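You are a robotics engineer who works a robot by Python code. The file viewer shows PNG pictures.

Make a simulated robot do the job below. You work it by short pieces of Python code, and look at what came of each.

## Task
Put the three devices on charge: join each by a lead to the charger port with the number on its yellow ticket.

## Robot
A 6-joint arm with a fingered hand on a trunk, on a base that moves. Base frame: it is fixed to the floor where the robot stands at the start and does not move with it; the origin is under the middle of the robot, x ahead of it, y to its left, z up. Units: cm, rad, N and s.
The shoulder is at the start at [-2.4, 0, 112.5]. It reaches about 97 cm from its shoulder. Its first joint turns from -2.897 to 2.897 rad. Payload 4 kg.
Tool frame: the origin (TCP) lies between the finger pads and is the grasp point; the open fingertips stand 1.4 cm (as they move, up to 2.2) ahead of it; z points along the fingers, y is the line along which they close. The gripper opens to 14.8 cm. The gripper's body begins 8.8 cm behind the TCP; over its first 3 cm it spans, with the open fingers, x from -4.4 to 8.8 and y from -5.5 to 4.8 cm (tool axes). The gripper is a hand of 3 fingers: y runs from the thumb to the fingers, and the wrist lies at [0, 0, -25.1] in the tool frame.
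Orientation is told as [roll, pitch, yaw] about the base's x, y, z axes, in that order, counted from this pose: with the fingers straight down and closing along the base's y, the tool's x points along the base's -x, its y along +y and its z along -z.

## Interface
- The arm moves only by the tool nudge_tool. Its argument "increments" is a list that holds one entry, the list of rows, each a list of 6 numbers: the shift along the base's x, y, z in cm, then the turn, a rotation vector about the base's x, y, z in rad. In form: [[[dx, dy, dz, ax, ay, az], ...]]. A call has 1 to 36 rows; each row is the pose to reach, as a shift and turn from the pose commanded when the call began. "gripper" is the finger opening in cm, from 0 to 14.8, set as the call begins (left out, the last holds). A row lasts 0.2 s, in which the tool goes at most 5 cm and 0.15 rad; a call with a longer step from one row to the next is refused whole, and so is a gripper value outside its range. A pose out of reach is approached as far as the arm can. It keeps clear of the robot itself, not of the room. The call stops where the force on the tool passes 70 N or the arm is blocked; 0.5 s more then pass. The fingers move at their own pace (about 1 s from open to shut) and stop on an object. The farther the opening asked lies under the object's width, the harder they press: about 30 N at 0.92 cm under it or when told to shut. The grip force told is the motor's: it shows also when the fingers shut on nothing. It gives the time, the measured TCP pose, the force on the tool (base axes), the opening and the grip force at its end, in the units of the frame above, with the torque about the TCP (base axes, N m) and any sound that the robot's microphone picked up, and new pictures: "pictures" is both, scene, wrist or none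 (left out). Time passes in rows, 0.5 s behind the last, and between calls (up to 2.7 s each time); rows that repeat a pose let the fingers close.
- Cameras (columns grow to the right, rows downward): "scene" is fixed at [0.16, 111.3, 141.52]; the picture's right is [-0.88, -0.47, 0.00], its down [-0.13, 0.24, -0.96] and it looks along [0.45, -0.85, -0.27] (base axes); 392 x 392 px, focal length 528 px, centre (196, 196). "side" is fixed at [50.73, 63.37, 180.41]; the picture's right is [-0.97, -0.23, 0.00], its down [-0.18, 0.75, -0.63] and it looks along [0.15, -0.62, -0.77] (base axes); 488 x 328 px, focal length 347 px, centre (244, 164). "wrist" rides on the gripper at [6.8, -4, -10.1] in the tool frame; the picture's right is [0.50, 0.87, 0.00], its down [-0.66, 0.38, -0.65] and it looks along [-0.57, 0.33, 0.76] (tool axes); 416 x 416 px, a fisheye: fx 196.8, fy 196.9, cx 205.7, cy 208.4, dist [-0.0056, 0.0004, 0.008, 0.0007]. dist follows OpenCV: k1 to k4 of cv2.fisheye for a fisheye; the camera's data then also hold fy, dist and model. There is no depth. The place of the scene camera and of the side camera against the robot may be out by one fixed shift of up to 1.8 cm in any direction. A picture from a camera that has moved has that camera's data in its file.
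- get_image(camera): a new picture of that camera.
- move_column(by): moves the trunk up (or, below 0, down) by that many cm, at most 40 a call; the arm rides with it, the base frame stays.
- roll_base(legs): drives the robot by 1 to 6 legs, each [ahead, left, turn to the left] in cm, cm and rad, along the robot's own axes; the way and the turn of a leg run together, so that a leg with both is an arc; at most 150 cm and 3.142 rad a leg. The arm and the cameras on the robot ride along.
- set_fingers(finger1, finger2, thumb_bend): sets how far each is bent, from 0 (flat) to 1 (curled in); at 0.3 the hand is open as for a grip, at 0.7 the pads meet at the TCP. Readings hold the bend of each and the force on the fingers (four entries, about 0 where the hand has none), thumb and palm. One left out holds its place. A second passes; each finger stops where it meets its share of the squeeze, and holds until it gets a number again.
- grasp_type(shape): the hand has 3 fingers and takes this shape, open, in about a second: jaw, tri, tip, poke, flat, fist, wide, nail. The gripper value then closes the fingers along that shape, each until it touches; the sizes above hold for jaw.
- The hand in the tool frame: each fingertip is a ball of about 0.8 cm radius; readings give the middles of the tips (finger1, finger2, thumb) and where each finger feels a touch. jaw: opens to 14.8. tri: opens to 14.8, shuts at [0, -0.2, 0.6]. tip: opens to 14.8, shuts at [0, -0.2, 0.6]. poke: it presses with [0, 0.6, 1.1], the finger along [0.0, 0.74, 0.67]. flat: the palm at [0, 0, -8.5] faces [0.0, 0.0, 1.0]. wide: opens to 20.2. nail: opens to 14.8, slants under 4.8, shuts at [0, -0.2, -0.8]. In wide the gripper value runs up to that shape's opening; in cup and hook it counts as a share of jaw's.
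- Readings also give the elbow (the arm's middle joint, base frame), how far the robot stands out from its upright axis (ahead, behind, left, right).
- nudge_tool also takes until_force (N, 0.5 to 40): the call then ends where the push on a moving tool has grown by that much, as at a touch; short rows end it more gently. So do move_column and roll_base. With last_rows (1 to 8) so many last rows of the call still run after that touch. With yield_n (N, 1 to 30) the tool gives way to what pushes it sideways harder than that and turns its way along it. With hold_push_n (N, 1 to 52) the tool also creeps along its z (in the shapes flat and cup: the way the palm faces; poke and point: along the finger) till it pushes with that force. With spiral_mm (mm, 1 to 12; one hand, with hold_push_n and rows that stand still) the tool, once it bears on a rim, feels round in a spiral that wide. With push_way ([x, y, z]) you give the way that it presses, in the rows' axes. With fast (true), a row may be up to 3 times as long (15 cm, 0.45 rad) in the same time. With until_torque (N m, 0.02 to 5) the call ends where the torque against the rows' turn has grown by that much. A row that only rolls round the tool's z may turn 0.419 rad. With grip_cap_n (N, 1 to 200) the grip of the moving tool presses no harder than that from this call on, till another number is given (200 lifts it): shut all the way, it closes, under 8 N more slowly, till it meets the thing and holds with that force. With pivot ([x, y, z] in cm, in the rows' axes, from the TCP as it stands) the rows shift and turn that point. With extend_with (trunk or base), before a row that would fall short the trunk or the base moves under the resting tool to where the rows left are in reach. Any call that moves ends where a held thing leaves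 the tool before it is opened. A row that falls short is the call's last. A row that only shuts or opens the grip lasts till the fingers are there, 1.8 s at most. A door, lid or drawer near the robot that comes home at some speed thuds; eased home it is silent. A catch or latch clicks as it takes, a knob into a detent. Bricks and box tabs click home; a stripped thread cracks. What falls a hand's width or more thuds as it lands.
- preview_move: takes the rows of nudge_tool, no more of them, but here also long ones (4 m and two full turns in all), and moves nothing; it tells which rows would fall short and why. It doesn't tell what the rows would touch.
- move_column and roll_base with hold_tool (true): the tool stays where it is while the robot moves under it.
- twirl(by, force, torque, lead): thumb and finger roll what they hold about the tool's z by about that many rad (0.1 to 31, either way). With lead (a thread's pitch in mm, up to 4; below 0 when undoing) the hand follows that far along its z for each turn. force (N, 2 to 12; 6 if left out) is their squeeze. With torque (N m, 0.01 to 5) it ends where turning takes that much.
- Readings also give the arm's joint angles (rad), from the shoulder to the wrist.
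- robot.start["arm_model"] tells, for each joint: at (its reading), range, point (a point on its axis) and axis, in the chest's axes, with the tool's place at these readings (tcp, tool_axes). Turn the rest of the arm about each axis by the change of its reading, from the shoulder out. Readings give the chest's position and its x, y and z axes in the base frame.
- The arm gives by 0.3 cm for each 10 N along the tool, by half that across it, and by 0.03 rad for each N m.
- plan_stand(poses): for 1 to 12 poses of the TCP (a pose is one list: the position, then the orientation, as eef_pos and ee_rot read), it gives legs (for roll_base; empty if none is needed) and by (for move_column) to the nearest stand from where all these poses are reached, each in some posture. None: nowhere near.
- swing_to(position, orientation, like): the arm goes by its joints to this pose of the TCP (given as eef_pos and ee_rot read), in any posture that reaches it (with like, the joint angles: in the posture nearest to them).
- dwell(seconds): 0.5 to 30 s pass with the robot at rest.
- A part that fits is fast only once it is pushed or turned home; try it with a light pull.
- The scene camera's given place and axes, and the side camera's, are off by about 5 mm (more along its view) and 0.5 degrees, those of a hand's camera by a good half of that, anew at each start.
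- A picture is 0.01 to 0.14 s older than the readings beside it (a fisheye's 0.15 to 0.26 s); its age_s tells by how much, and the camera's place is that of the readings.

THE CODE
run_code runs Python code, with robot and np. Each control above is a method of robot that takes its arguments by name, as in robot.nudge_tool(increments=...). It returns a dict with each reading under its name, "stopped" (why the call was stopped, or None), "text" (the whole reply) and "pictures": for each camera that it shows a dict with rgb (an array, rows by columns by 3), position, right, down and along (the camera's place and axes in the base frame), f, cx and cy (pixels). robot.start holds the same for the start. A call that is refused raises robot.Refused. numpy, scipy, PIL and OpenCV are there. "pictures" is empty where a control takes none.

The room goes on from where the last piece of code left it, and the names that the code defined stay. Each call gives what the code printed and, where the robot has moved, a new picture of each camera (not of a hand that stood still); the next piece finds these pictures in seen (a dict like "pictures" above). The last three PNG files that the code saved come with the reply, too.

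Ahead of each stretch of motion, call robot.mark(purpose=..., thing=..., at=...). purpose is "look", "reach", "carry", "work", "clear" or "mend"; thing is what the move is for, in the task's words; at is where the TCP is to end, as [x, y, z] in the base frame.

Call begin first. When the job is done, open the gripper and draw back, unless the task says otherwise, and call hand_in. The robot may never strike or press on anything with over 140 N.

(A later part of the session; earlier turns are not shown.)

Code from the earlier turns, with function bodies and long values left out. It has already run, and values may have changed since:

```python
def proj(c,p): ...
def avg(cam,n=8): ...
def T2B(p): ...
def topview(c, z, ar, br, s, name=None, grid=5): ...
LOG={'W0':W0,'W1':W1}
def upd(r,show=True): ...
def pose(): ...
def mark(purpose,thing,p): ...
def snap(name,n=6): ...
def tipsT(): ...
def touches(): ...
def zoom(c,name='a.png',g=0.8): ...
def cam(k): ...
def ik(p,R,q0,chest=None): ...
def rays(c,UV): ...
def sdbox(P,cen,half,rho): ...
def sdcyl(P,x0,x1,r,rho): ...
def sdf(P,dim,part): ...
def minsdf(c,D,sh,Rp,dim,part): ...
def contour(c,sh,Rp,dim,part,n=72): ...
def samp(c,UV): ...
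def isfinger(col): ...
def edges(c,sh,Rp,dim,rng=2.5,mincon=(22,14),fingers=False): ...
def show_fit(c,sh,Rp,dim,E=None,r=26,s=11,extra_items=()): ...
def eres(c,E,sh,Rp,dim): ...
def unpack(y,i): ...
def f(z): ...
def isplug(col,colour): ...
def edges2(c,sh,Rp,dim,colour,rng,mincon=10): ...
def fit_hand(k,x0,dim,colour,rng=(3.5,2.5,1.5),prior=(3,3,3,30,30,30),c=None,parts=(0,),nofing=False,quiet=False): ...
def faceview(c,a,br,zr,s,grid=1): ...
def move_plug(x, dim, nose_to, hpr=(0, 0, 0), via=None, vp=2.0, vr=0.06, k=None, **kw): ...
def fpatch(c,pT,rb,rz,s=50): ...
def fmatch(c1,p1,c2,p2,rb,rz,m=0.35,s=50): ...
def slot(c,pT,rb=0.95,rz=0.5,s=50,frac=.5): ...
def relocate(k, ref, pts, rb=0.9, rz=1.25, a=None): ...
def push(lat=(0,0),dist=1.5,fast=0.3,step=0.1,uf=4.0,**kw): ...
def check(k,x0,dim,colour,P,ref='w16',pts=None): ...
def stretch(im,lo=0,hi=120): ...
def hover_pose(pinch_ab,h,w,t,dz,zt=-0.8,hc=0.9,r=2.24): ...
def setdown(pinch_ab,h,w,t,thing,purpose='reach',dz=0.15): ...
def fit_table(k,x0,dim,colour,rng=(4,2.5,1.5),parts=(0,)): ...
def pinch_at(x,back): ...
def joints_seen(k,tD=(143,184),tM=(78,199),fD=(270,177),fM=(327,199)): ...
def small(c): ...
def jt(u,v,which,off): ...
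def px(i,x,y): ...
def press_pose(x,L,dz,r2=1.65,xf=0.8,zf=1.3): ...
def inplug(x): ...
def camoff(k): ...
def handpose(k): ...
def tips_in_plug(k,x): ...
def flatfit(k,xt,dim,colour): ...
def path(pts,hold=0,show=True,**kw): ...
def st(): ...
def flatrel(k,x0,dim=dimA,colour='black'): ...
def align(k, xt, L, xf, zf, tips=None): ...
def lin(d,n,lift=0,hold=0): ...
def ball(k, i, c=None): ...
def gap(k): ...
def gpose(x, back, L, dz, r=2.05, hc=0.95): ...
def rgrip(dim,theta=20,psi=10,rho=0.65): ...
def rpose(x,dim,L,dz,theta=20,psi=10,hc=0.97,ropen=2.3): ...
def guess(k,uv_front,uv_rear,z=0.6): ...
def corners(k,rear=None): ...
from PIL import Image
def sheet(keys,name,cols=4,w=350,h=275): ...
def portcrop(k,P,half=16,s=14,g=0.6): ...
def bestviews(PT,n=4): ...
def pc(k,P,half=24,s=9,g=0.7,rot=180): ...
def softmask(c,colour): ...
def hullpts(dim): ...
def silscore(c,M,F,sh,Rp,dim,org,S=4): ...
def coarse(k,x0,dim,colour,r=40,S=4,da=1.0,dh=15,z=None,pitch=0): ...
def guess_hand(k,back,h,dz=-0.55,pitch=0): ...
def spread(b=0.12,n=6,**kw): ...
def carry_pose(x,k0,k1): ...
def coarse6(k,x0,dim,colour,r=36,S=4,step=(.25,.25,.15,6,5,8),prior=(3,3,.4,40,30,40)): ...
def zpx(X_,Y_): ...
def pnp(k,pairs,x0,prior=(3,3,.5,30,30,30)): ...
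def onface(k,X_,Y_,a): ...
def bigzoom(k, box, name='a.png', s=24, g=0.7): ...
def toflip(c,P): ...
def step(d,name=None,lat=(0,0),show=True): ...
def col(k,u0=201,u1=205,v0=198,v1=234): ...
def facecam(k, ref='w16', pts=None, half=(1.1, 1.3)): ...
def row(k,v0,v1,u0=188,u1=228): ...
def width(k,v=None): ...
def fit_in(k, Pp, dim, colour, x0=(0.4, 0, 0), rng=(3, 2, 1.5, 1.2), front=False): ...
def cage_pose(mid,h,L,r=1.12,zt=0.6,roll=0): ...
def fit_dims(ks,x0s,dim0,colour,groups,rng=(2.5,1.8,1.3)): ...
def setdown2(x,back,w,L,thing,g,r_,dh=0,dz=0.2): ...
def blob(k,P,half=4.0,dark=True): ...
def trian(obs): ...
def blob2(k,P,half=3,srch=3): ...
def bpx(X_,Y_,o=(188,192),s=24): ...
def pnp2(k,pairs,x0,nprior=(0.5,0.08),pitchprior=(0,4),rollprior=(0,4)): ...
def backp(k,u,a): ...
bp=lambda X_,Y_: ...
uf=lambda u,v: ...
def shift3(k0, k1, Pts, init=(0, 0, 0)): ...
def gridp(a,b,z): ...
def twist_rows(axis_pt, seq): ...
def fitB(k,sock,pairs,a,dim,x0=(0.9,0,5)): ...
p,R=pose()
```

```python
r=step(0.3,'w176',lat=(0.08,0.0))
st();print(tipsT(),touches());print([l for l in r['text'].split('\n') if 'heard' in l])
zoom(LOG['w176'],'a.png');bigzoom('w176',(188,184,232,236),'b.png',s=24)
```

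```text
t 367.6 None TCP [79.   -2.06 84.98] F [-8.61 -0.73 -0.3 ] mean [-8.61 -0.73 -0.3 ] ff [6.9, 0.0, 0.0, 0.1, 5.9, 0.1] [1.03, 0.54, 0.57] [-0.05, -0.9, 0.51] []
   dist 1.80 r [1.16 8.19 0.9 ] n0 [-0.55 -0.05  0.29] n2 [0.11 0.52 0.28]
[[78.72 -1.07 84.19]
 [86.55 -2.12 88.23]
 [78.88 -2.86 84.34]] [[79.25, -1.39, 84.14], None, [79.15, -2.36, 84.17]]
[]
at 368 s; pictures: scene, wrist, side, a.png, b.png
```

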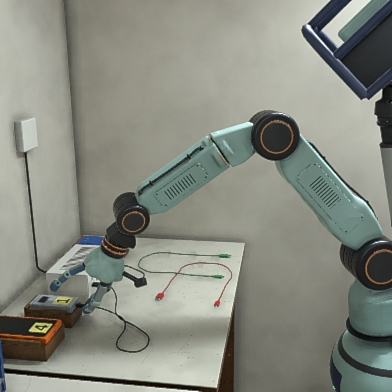

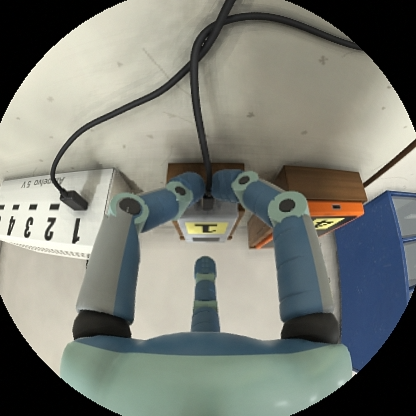

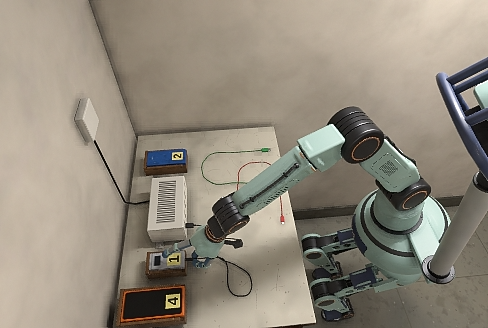

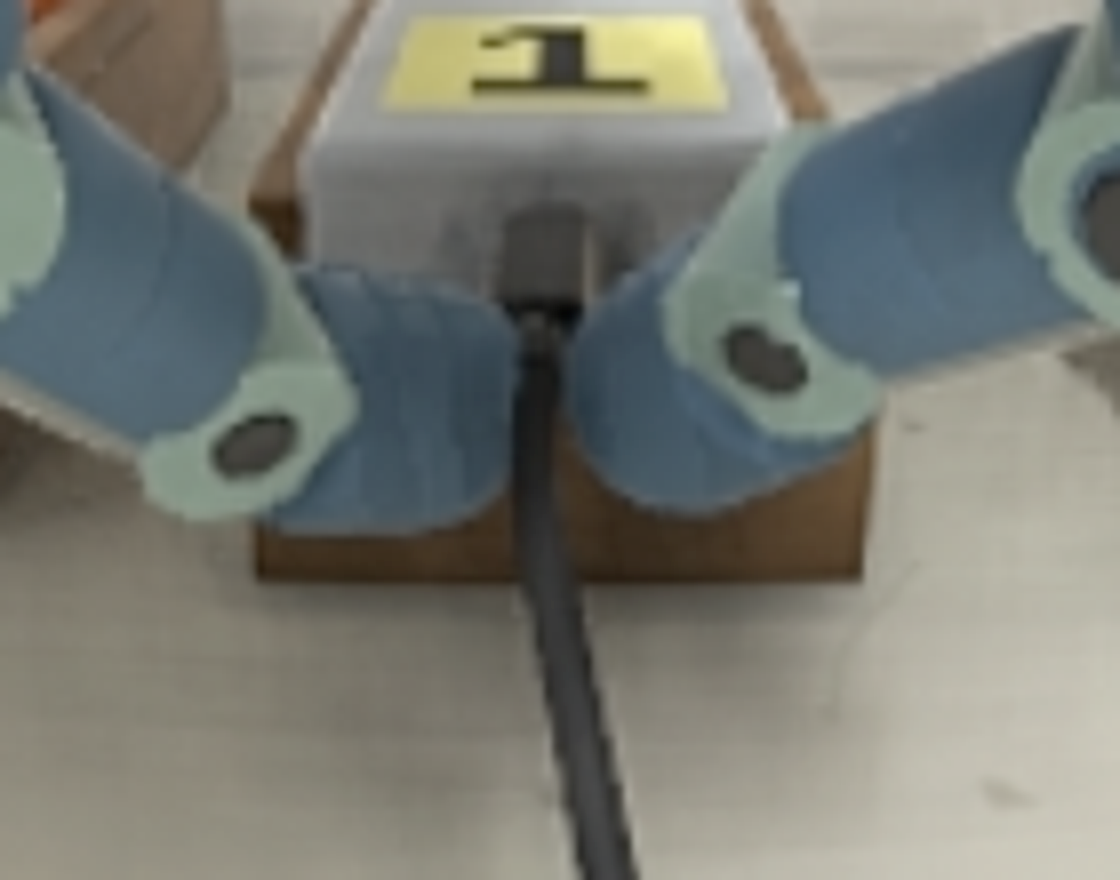

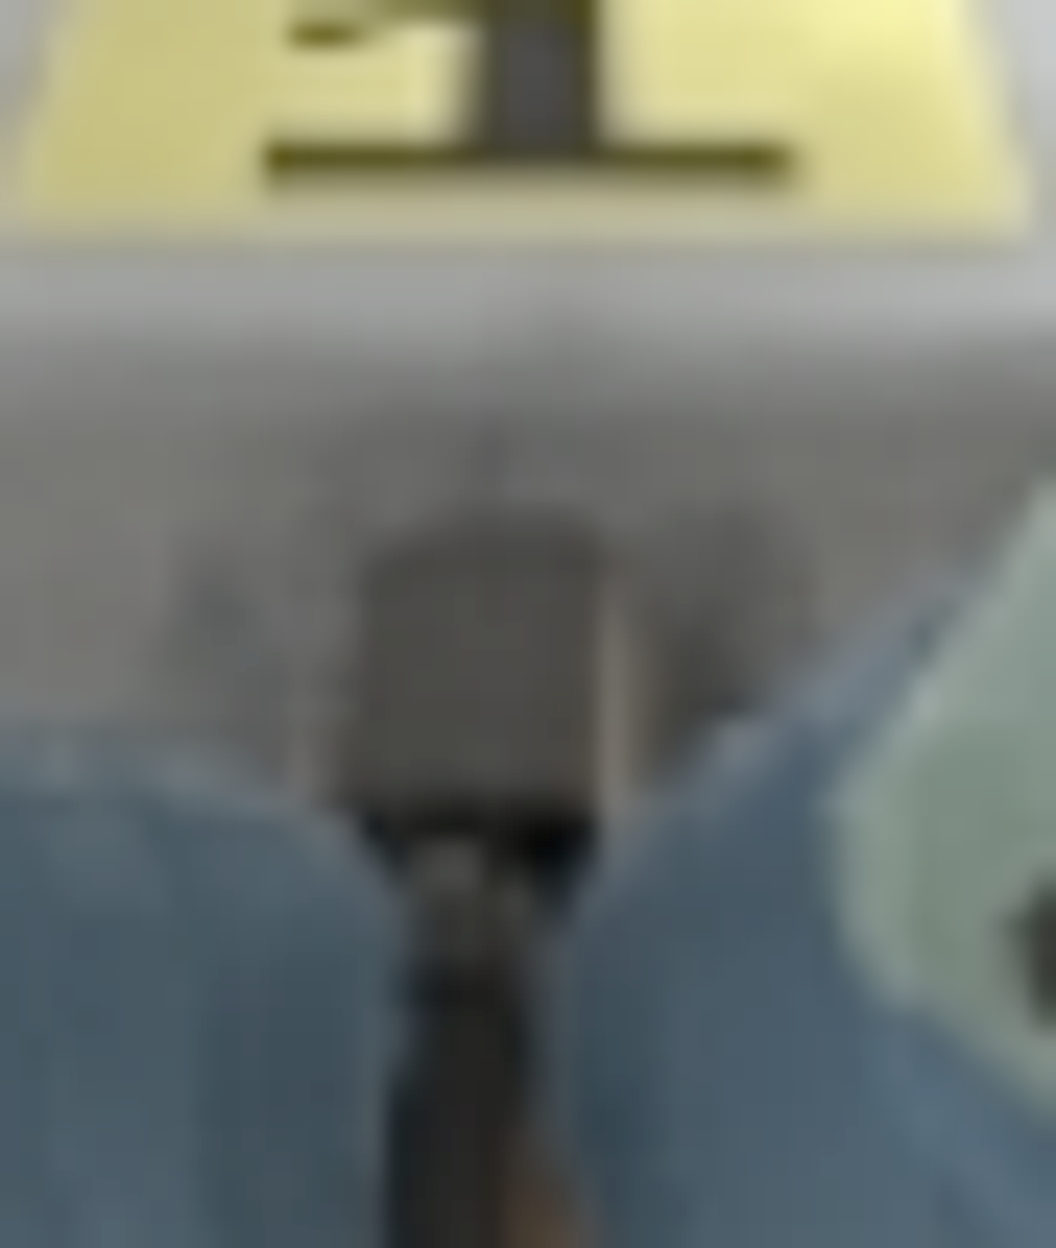

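```python
r=upd(robot.set_fingers(finger1=0.716,thumb_bend=0.712));st();print(tipsT(),touches());print([l for l in r['text'].split('\n') if 'heard' in l])
if 'heard' not in r['text']:
    r=step(0.25,None,lat=(-0.06,0.0))
    st();print(tipsT(),touches());print([l for l in r['text'].split('\n') if 'heard' in l])
snap('w177')
zoom(LOG['w177'],'a.png');bigzoom('w177',(188,184,232,236),'b.png',s=24)
```

```text
t 368.4 stop None TCP_T [78.85 -2.14 84.98] rot [0.257, -0.407, -0.246] F_T [-12.02  -0.19  -0.3 ] tq [-0.02, 0.06, 0.01]
   bend [0.71, 0.3, 0.72] ff [9.6, 0.1, 0.0, 0.0, 8.3, 0.0] tips [[0.49, 0.45, 0.54], [-7.11, 4.07, 0.59], [0.06, -0.31, 0.31]] gf 8.6 q [-0.253, 0.379, 0.0, 1.583, -0.318, 0.522, -0.576]
    {'mean force': [-8.49, -3.45, -0.08], 'touch': [[0.1, 0.48, 0.63], None, [-0.43, -0.09, 0.64]], 'heard': 'snap'}
   dist 0.90 r [0.67 8.19 0.32] n0 [-0.39  0.03  0.09] n2 [-0.49  0.22  0.33]
[[78.92 -1.51 84.41]
 [86.4  -2.19 88.22]
 [78.81 -2.38 84.61]] [[79.27, -1.68, 84.49], None, [79.43, -2.43, 84.56]]
['heard: snap']
at 368 s; pictures: scene, wrist, side, a.png, b.png
```

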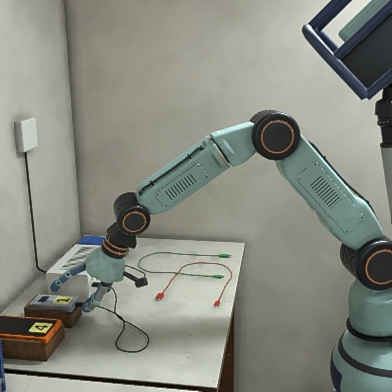

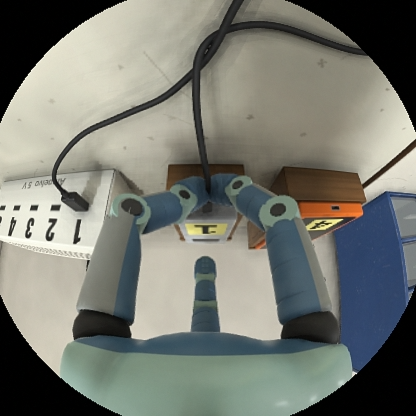

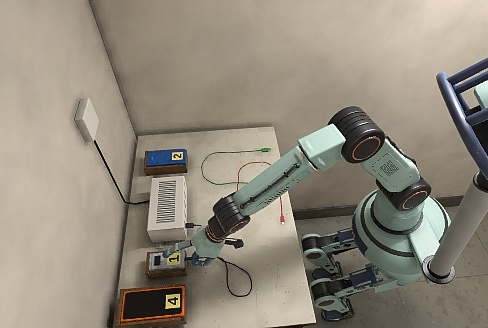

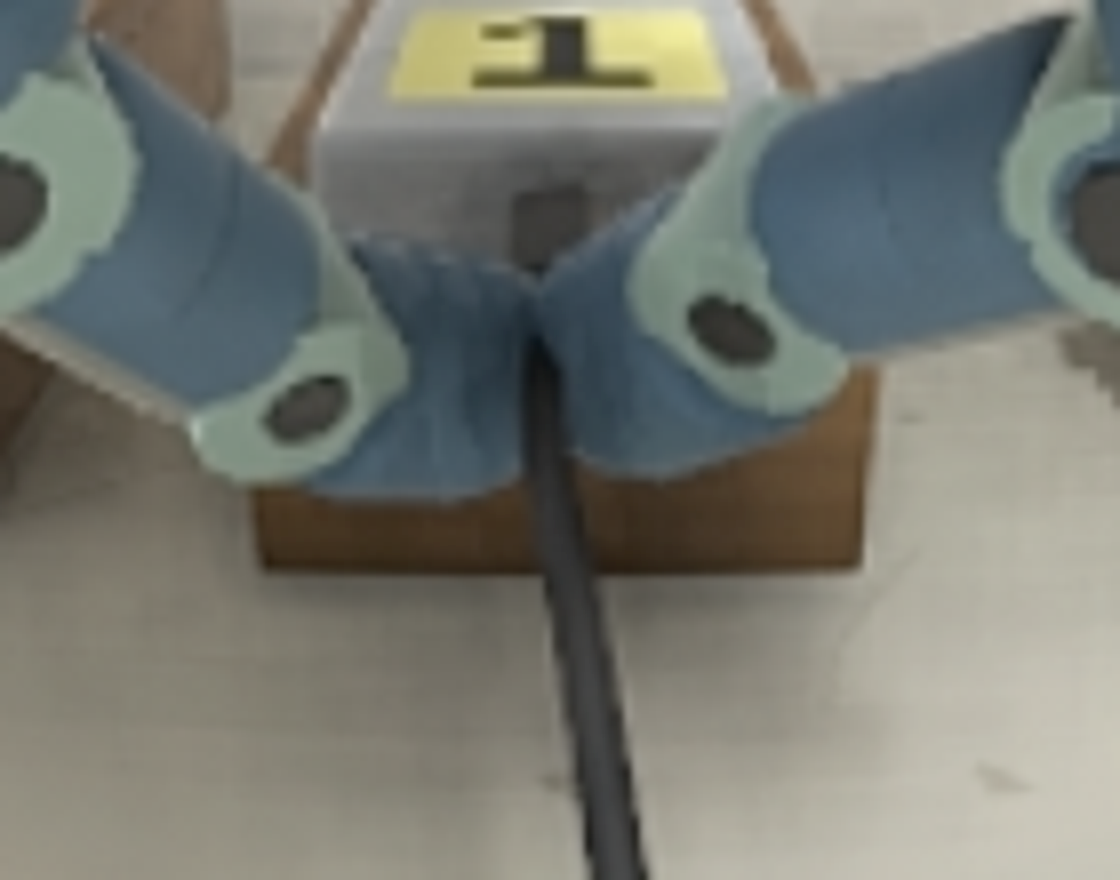

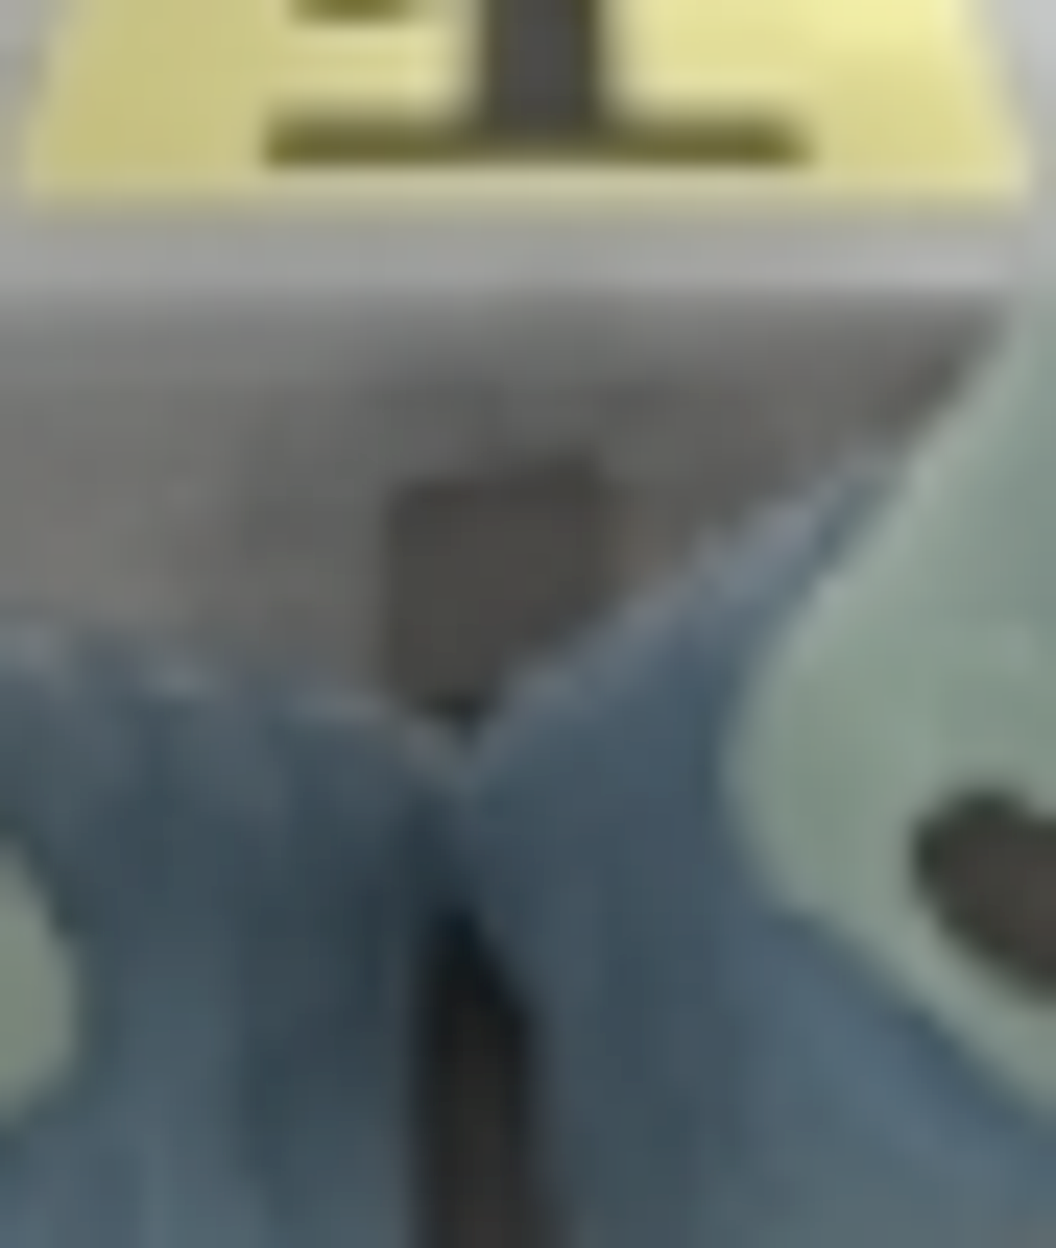

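```python
p,R=pose()
mark('clear','black lead, barrel plug',p)
r=upd(robot.set_fingers(finger1=0.6,thumb_bend=0.6));st();print(tipsT(),touches());print([l for l in r['text'].split('\n') if 'heard' in l])
snap('w178',10)
zoom(LOG['w178'],'a.png');bigzoom('w178',(188,184,232,236),'b.png',s=24)
```

```text
t 369.4 stop None TCP_T [79.31 -1.95 84.9 ] rot [0.261, -0.411, -0.246] F_T [-0.01 -0.63 -0.1 ] tq [-0.02, 0.01, 0.01]
   bend [0.6, 0.3, 0.59] ff [0.0, 0.0, 0.1, 0.0, 0.0, 0.0] tips [[2.28, 1.38, 0.6], [-7.11, 4.07, 0.59], [0.03, -2.68, 0.47]] gf 0.1 q [-0.253, 0.382, 0.0, 1.576, -0.319, 0.518, -0.576]
    {'mean force': [-3.19, -0.94, -0.32]}
   dist 4.64 r [2.67 8.19 2.68]
[[78.44  0.39 83.78]
 [86.84 -1.99 88.18]
 [78.32 -4.25 83.84]] []
[]
at 369 s; pictures: scene, wrist, side, a.png, b.png
```

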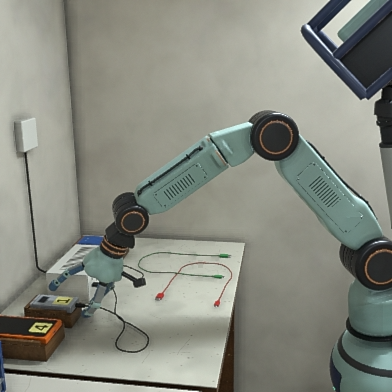

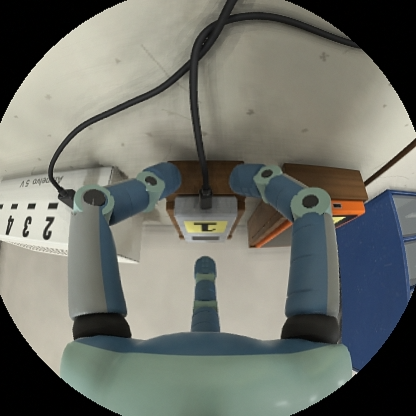

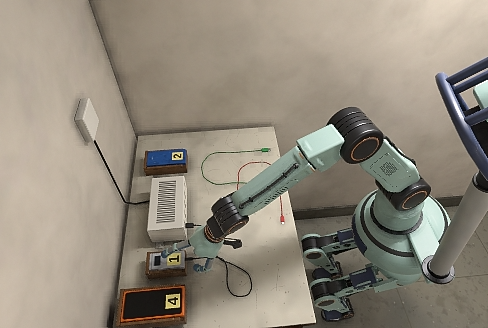

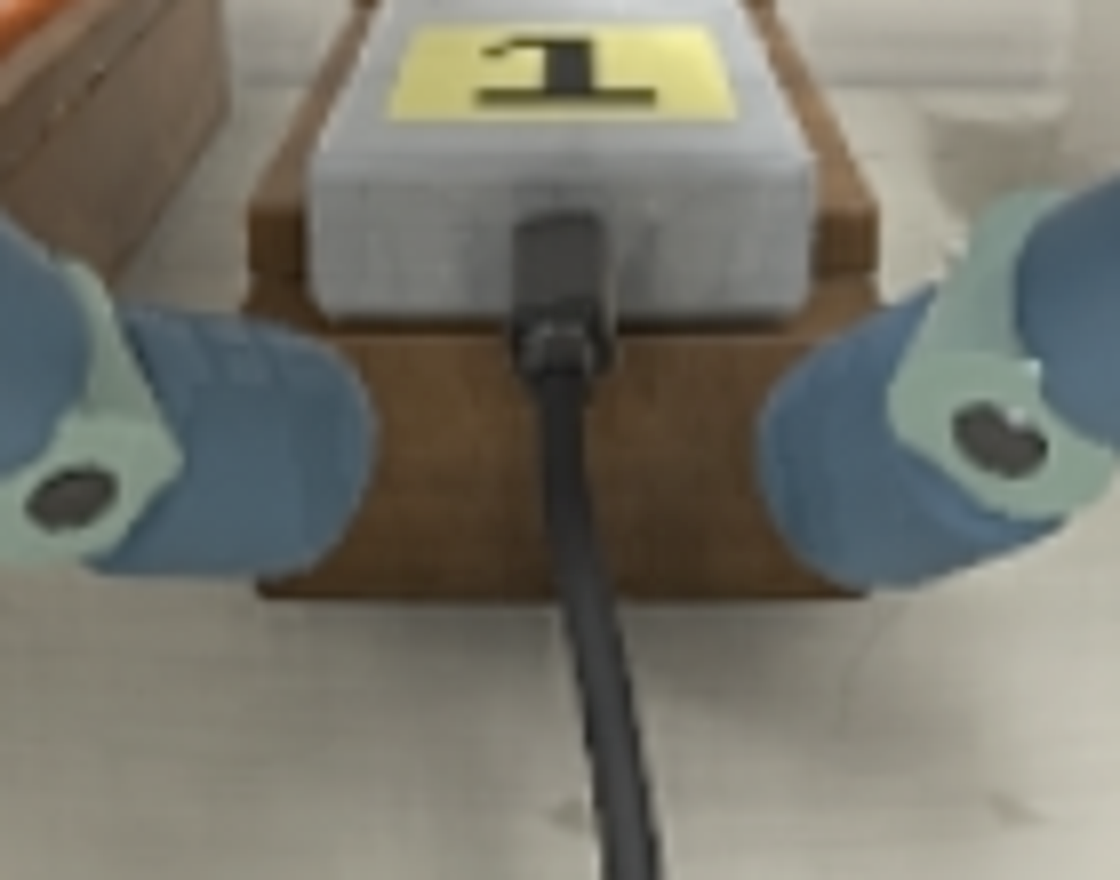

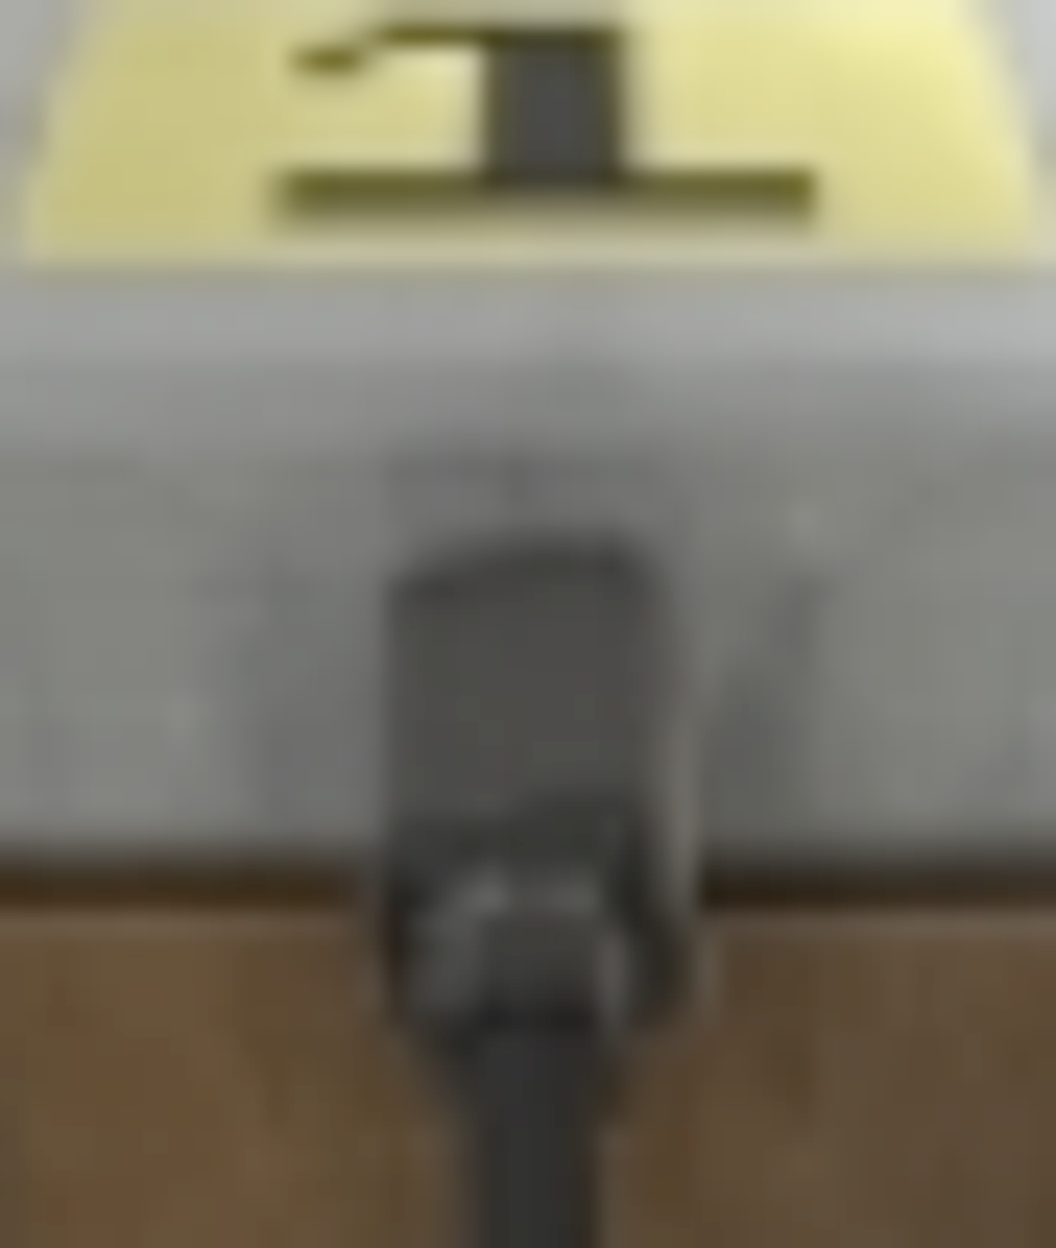

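```python
print(bestviews([81.7,10,84.2],14));print(bestviews([81.7,-42.4,84.2],14))
ks=['w164','w165','w166','w167','w168','w169','w171','w172','w173','w174','w175','w176']
W=Image.new('RGB',(1600,900))
for i,k in enumerate(ks):
    W.paste(faceview(cam(k),81.7,(8,12),(82.7,85.7),100,grid=0),(400*(i%4),300*(i//4)))
W.save('a.png')
ks=[k for _,k,_ in bestviews([81.7,-42.4,84.2],12)]
W=Image.new('RGB',(1600,900))
for i,k in enumerate(ks):
    W.paste(faceview(cam(k),81.7,(-44.4,-40.4),(82.7,85.7),100,grid=0),(400*(i%4),300*(i//4)))
W.save('b.png')
```

```text
[(np.float64(19.3), 'w160', [336, 216]), (np.float64(19.3), 'w161', [336, 216]), (np.float64(19.3), 'w162', [336, 216]), (np.float64(19.3), 'w163', [335, 215]), (np.float64(19.3), 'w178', [336, 206]), (np.float64(19.5), 'w157', [333, 218]), (np.float64(19.6), 'w158', [331, 216]), (np.float64(19.6), 'w176', [336, 206]), (np.float64(19.7), 'w156', [332, 217]), (np.float64(19.7), 'w159', [330, 218]), (np.float64(19.8), 'w175', [333, 209]), (np.float64(19.8), 'w177', [333, 207]), (np.float64(20.0), 'w170', [332, 207]), (np.float64(20.0), 'w174', [334, 210])]
[(np.float64(22.0), 'w148', [278, 244]), (np.float64(22.1), 'w149', [255, 266]), (np.float64(22.4), 'w150', [255, 270]), (np.float64(22.4), 'w151', [255, 270]), (np.float64(22.5), 'w152', [254, 257]), (np.float64(22.5), 'w153', [254, 257]), (np.float64(28.9), 'w10', [394, 238]), (np.float64(28.9), 'w10b', [394, 238]), (np.float64(29.6), 'w9', [392, 248]), (np.float64(29.7), 'w8', [394, 244]), (np.float64(30.6), 'w6', [382, 247]), (np.float64(30.7), 'w4', [382, 249]), (np.float64(30.7), 'w5', [382, 249]), (np.float64(30.7), 'w7', [383, 249])]
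at 369 s; pictures: a.png, b.png
```

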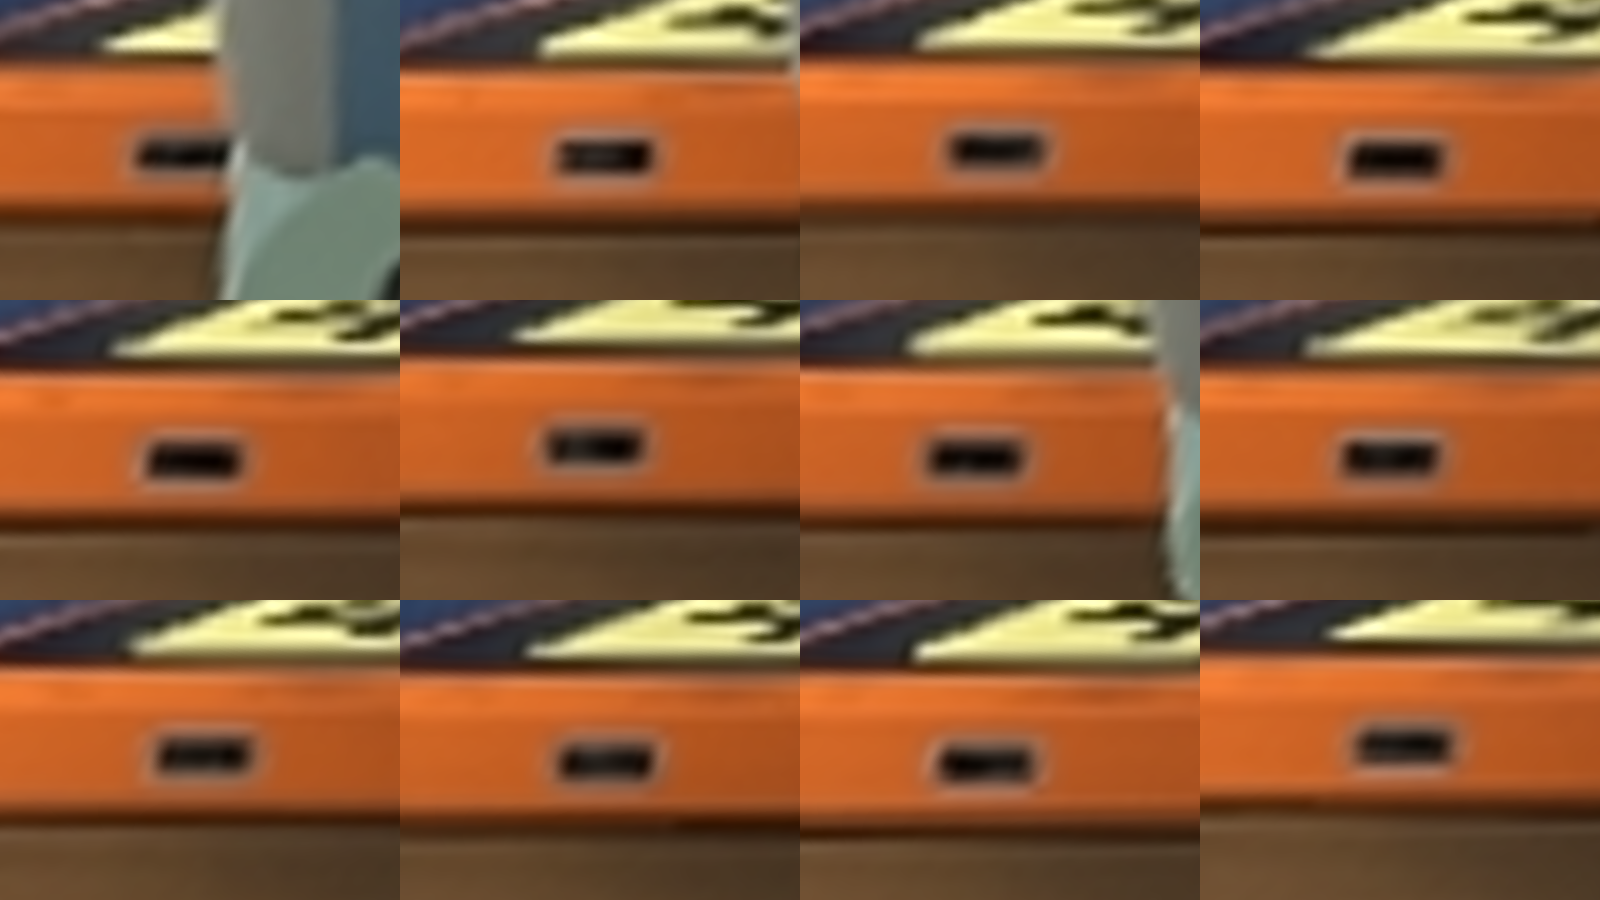

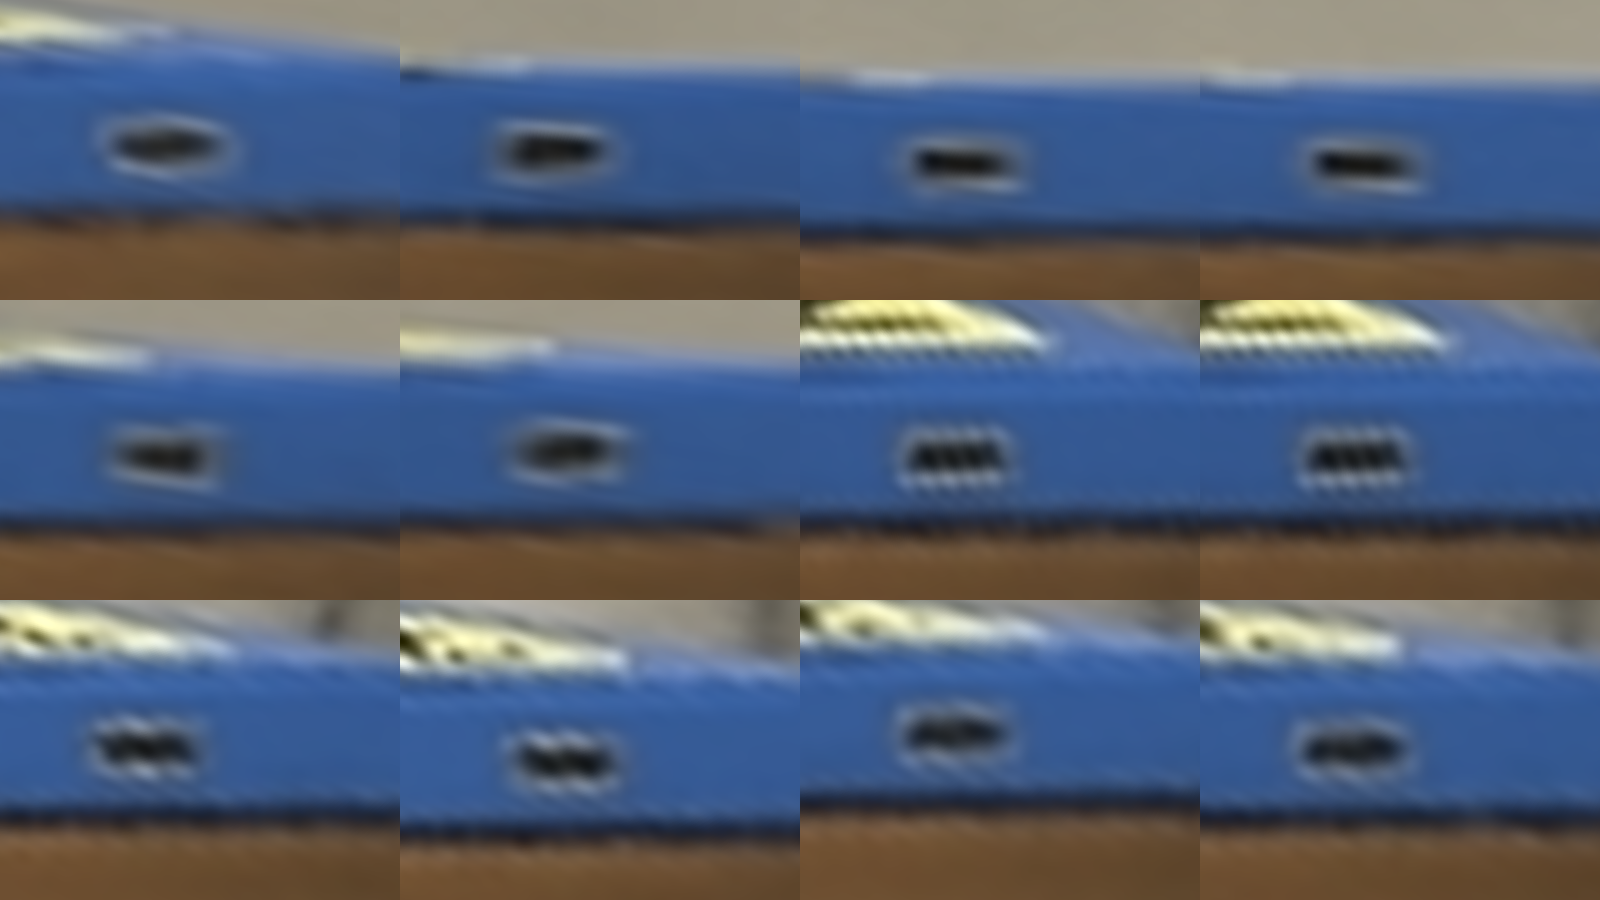

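```python
bv=bestviews([50.4,-14.7,80.4],8);print(bv)
bg=bestviews([51.6,-30.7,80.4],8);print(bg)
W=Image.new('RGB',(432*4,432*2))
for i,(d,k,_) in enumerate(bv[:4]):W.paste(pc(k,[50.4,-14.7,80.4],16),(432*i,0))
for i,(d,k,_) in enumerate(bg[:4]):W.paste(pc(k,[51.6,-30.7,80.4],16),(432*i,432))
W.save('a.png')
s=avg('side',10);LOG['s178']=s
sc=avg('scene',10);LOG['sc178']=sc
print([k for k in LOG if not k.startswith('w')])
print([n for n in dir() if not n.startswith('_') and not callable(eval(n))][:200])
```

```text
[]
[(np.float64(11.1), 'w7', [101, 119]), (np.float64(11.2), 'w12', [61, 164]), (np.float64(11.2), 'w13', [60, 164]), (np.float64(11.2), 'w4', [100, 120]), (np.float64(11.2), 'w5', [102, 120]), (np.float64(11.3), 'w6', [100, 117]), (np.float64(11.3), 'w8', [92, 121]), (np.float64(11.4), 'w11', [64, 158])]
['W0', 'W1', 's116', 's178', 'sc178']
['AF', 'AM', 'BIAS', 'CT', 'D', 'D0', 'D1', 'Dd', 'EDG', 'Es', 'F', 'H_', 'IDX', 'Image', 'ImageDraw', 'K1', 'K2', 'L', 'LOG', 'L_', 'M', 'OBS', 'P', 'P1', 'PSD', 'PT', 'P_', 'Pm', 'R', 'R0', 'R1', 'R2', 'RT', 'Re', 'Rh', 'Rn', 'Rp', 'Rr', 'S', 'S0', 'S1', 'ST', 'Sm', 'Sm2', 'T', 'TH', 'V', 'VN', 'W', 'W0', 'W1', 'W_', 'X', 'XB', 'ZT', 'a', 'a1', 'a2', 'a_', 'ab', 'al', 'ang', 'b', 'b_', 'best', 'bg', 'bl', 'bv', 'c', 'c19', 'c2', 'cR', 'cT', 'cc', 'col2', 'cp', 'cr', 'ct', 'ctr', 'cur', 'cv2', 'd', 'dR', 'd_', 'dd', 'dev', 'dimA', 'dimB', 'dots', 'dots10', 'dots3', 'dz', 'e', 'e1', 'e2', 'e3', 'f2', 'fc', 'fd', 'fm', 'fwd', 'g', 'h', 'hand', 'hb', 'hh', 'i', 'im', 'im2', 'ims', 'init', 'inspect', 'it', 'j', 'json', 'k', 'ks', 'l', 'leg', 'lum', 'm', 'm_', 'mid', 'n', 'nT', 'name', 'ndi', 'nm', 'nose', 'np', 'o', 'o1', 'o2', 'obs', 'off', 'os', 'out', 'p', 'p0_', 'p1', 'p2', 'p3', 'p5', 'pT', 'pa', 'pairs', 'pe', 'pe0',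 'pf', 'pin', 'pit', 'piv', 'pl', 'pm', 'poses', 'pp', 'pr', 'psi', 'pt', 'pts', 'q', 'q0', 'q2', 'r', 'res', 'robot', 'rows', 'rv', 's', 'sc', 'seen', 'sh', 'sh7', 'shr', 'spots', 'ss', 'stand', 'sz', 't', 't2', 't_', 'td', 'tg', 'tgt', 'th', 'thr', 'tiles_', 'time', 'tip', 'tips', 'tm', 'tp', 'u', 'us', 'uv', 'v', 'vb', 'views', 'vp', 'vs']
at 369 s; pictures: a.png
```

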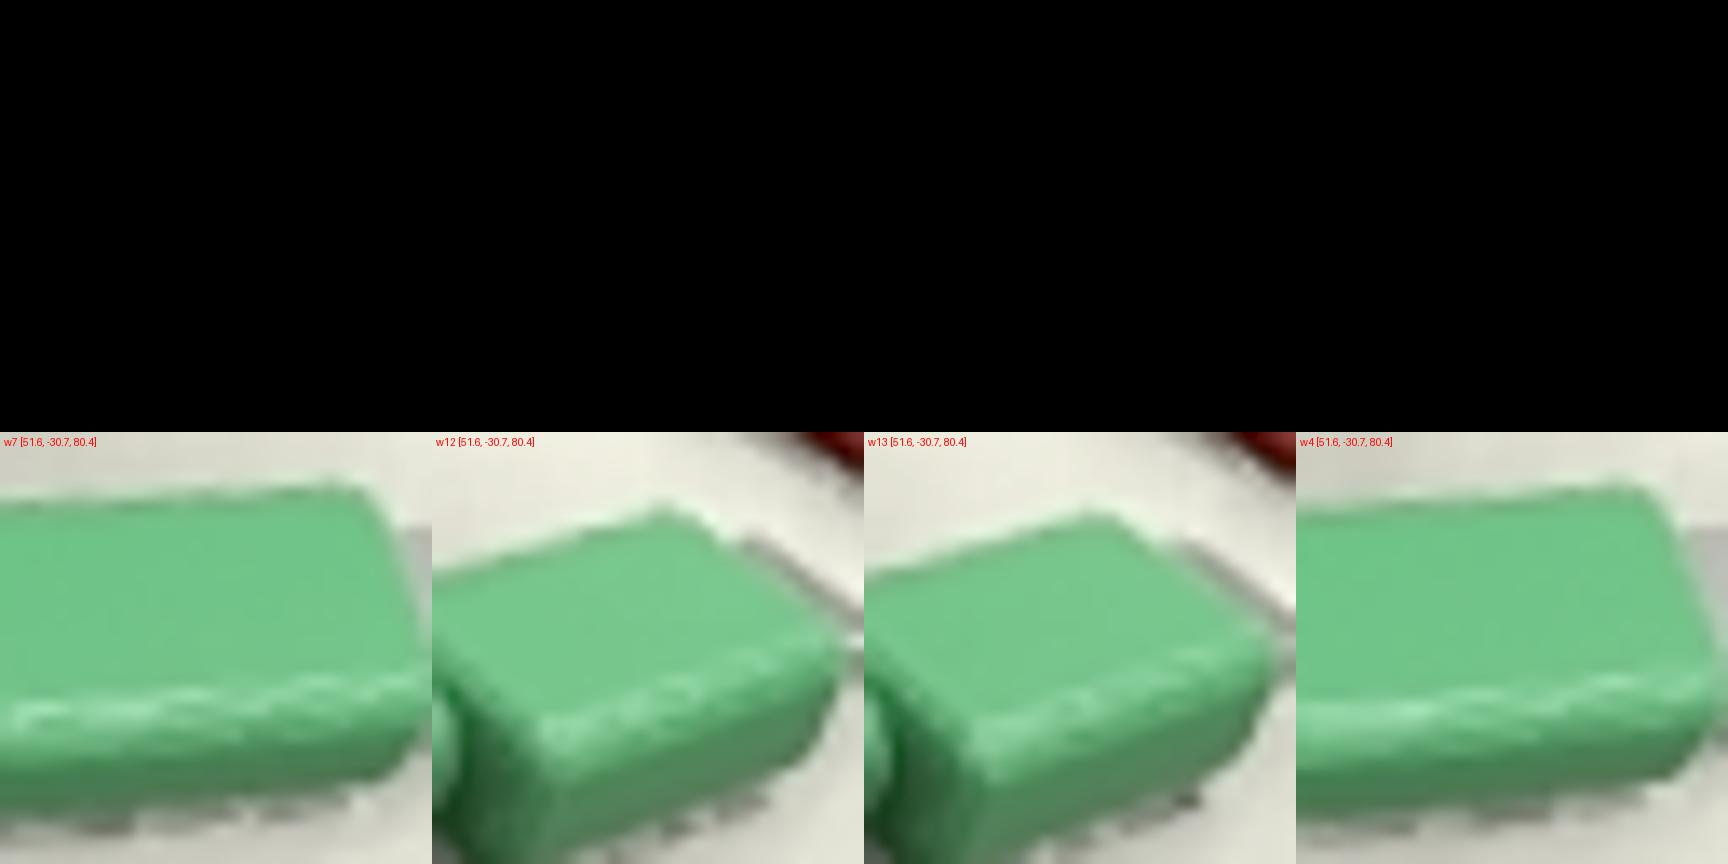

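```python
a=topview(LOG['s178'],80.3,(44,98),(-60,20),16);a.save('a.png')
b=topview(LOG['sc178'],80.3,(44,98),(-60,20),16);b.save('b.png')
def crop_at(c,P,h=14,s=16):
    u,v=np.round(proj(c,T2B(np.array(P,float)))).astype(int)
    return Image.fromarray(c['rgb']).crop((u-h,v-h,u+h,v+h)).resize((2*h*s,2*h*s),Image.BICUBIC)
W=Image.new('RGB',(448*4,448*2))
for i,P_ in enumerate([[50.4,-14.7,80.4],[51.6,-30.7,80.4],[51.6,-46.2,80.4],[65.2,-16.3,80.4]]):
    W.paste(crop_at(LOG['s178'],P_),(448*i,0));W.paste(crop_at(LOG['sc178'],P_),(448*i,448))
W.save('c.png')
```

```text
at 369 s; pictures: a.png, b.png, c.png
```

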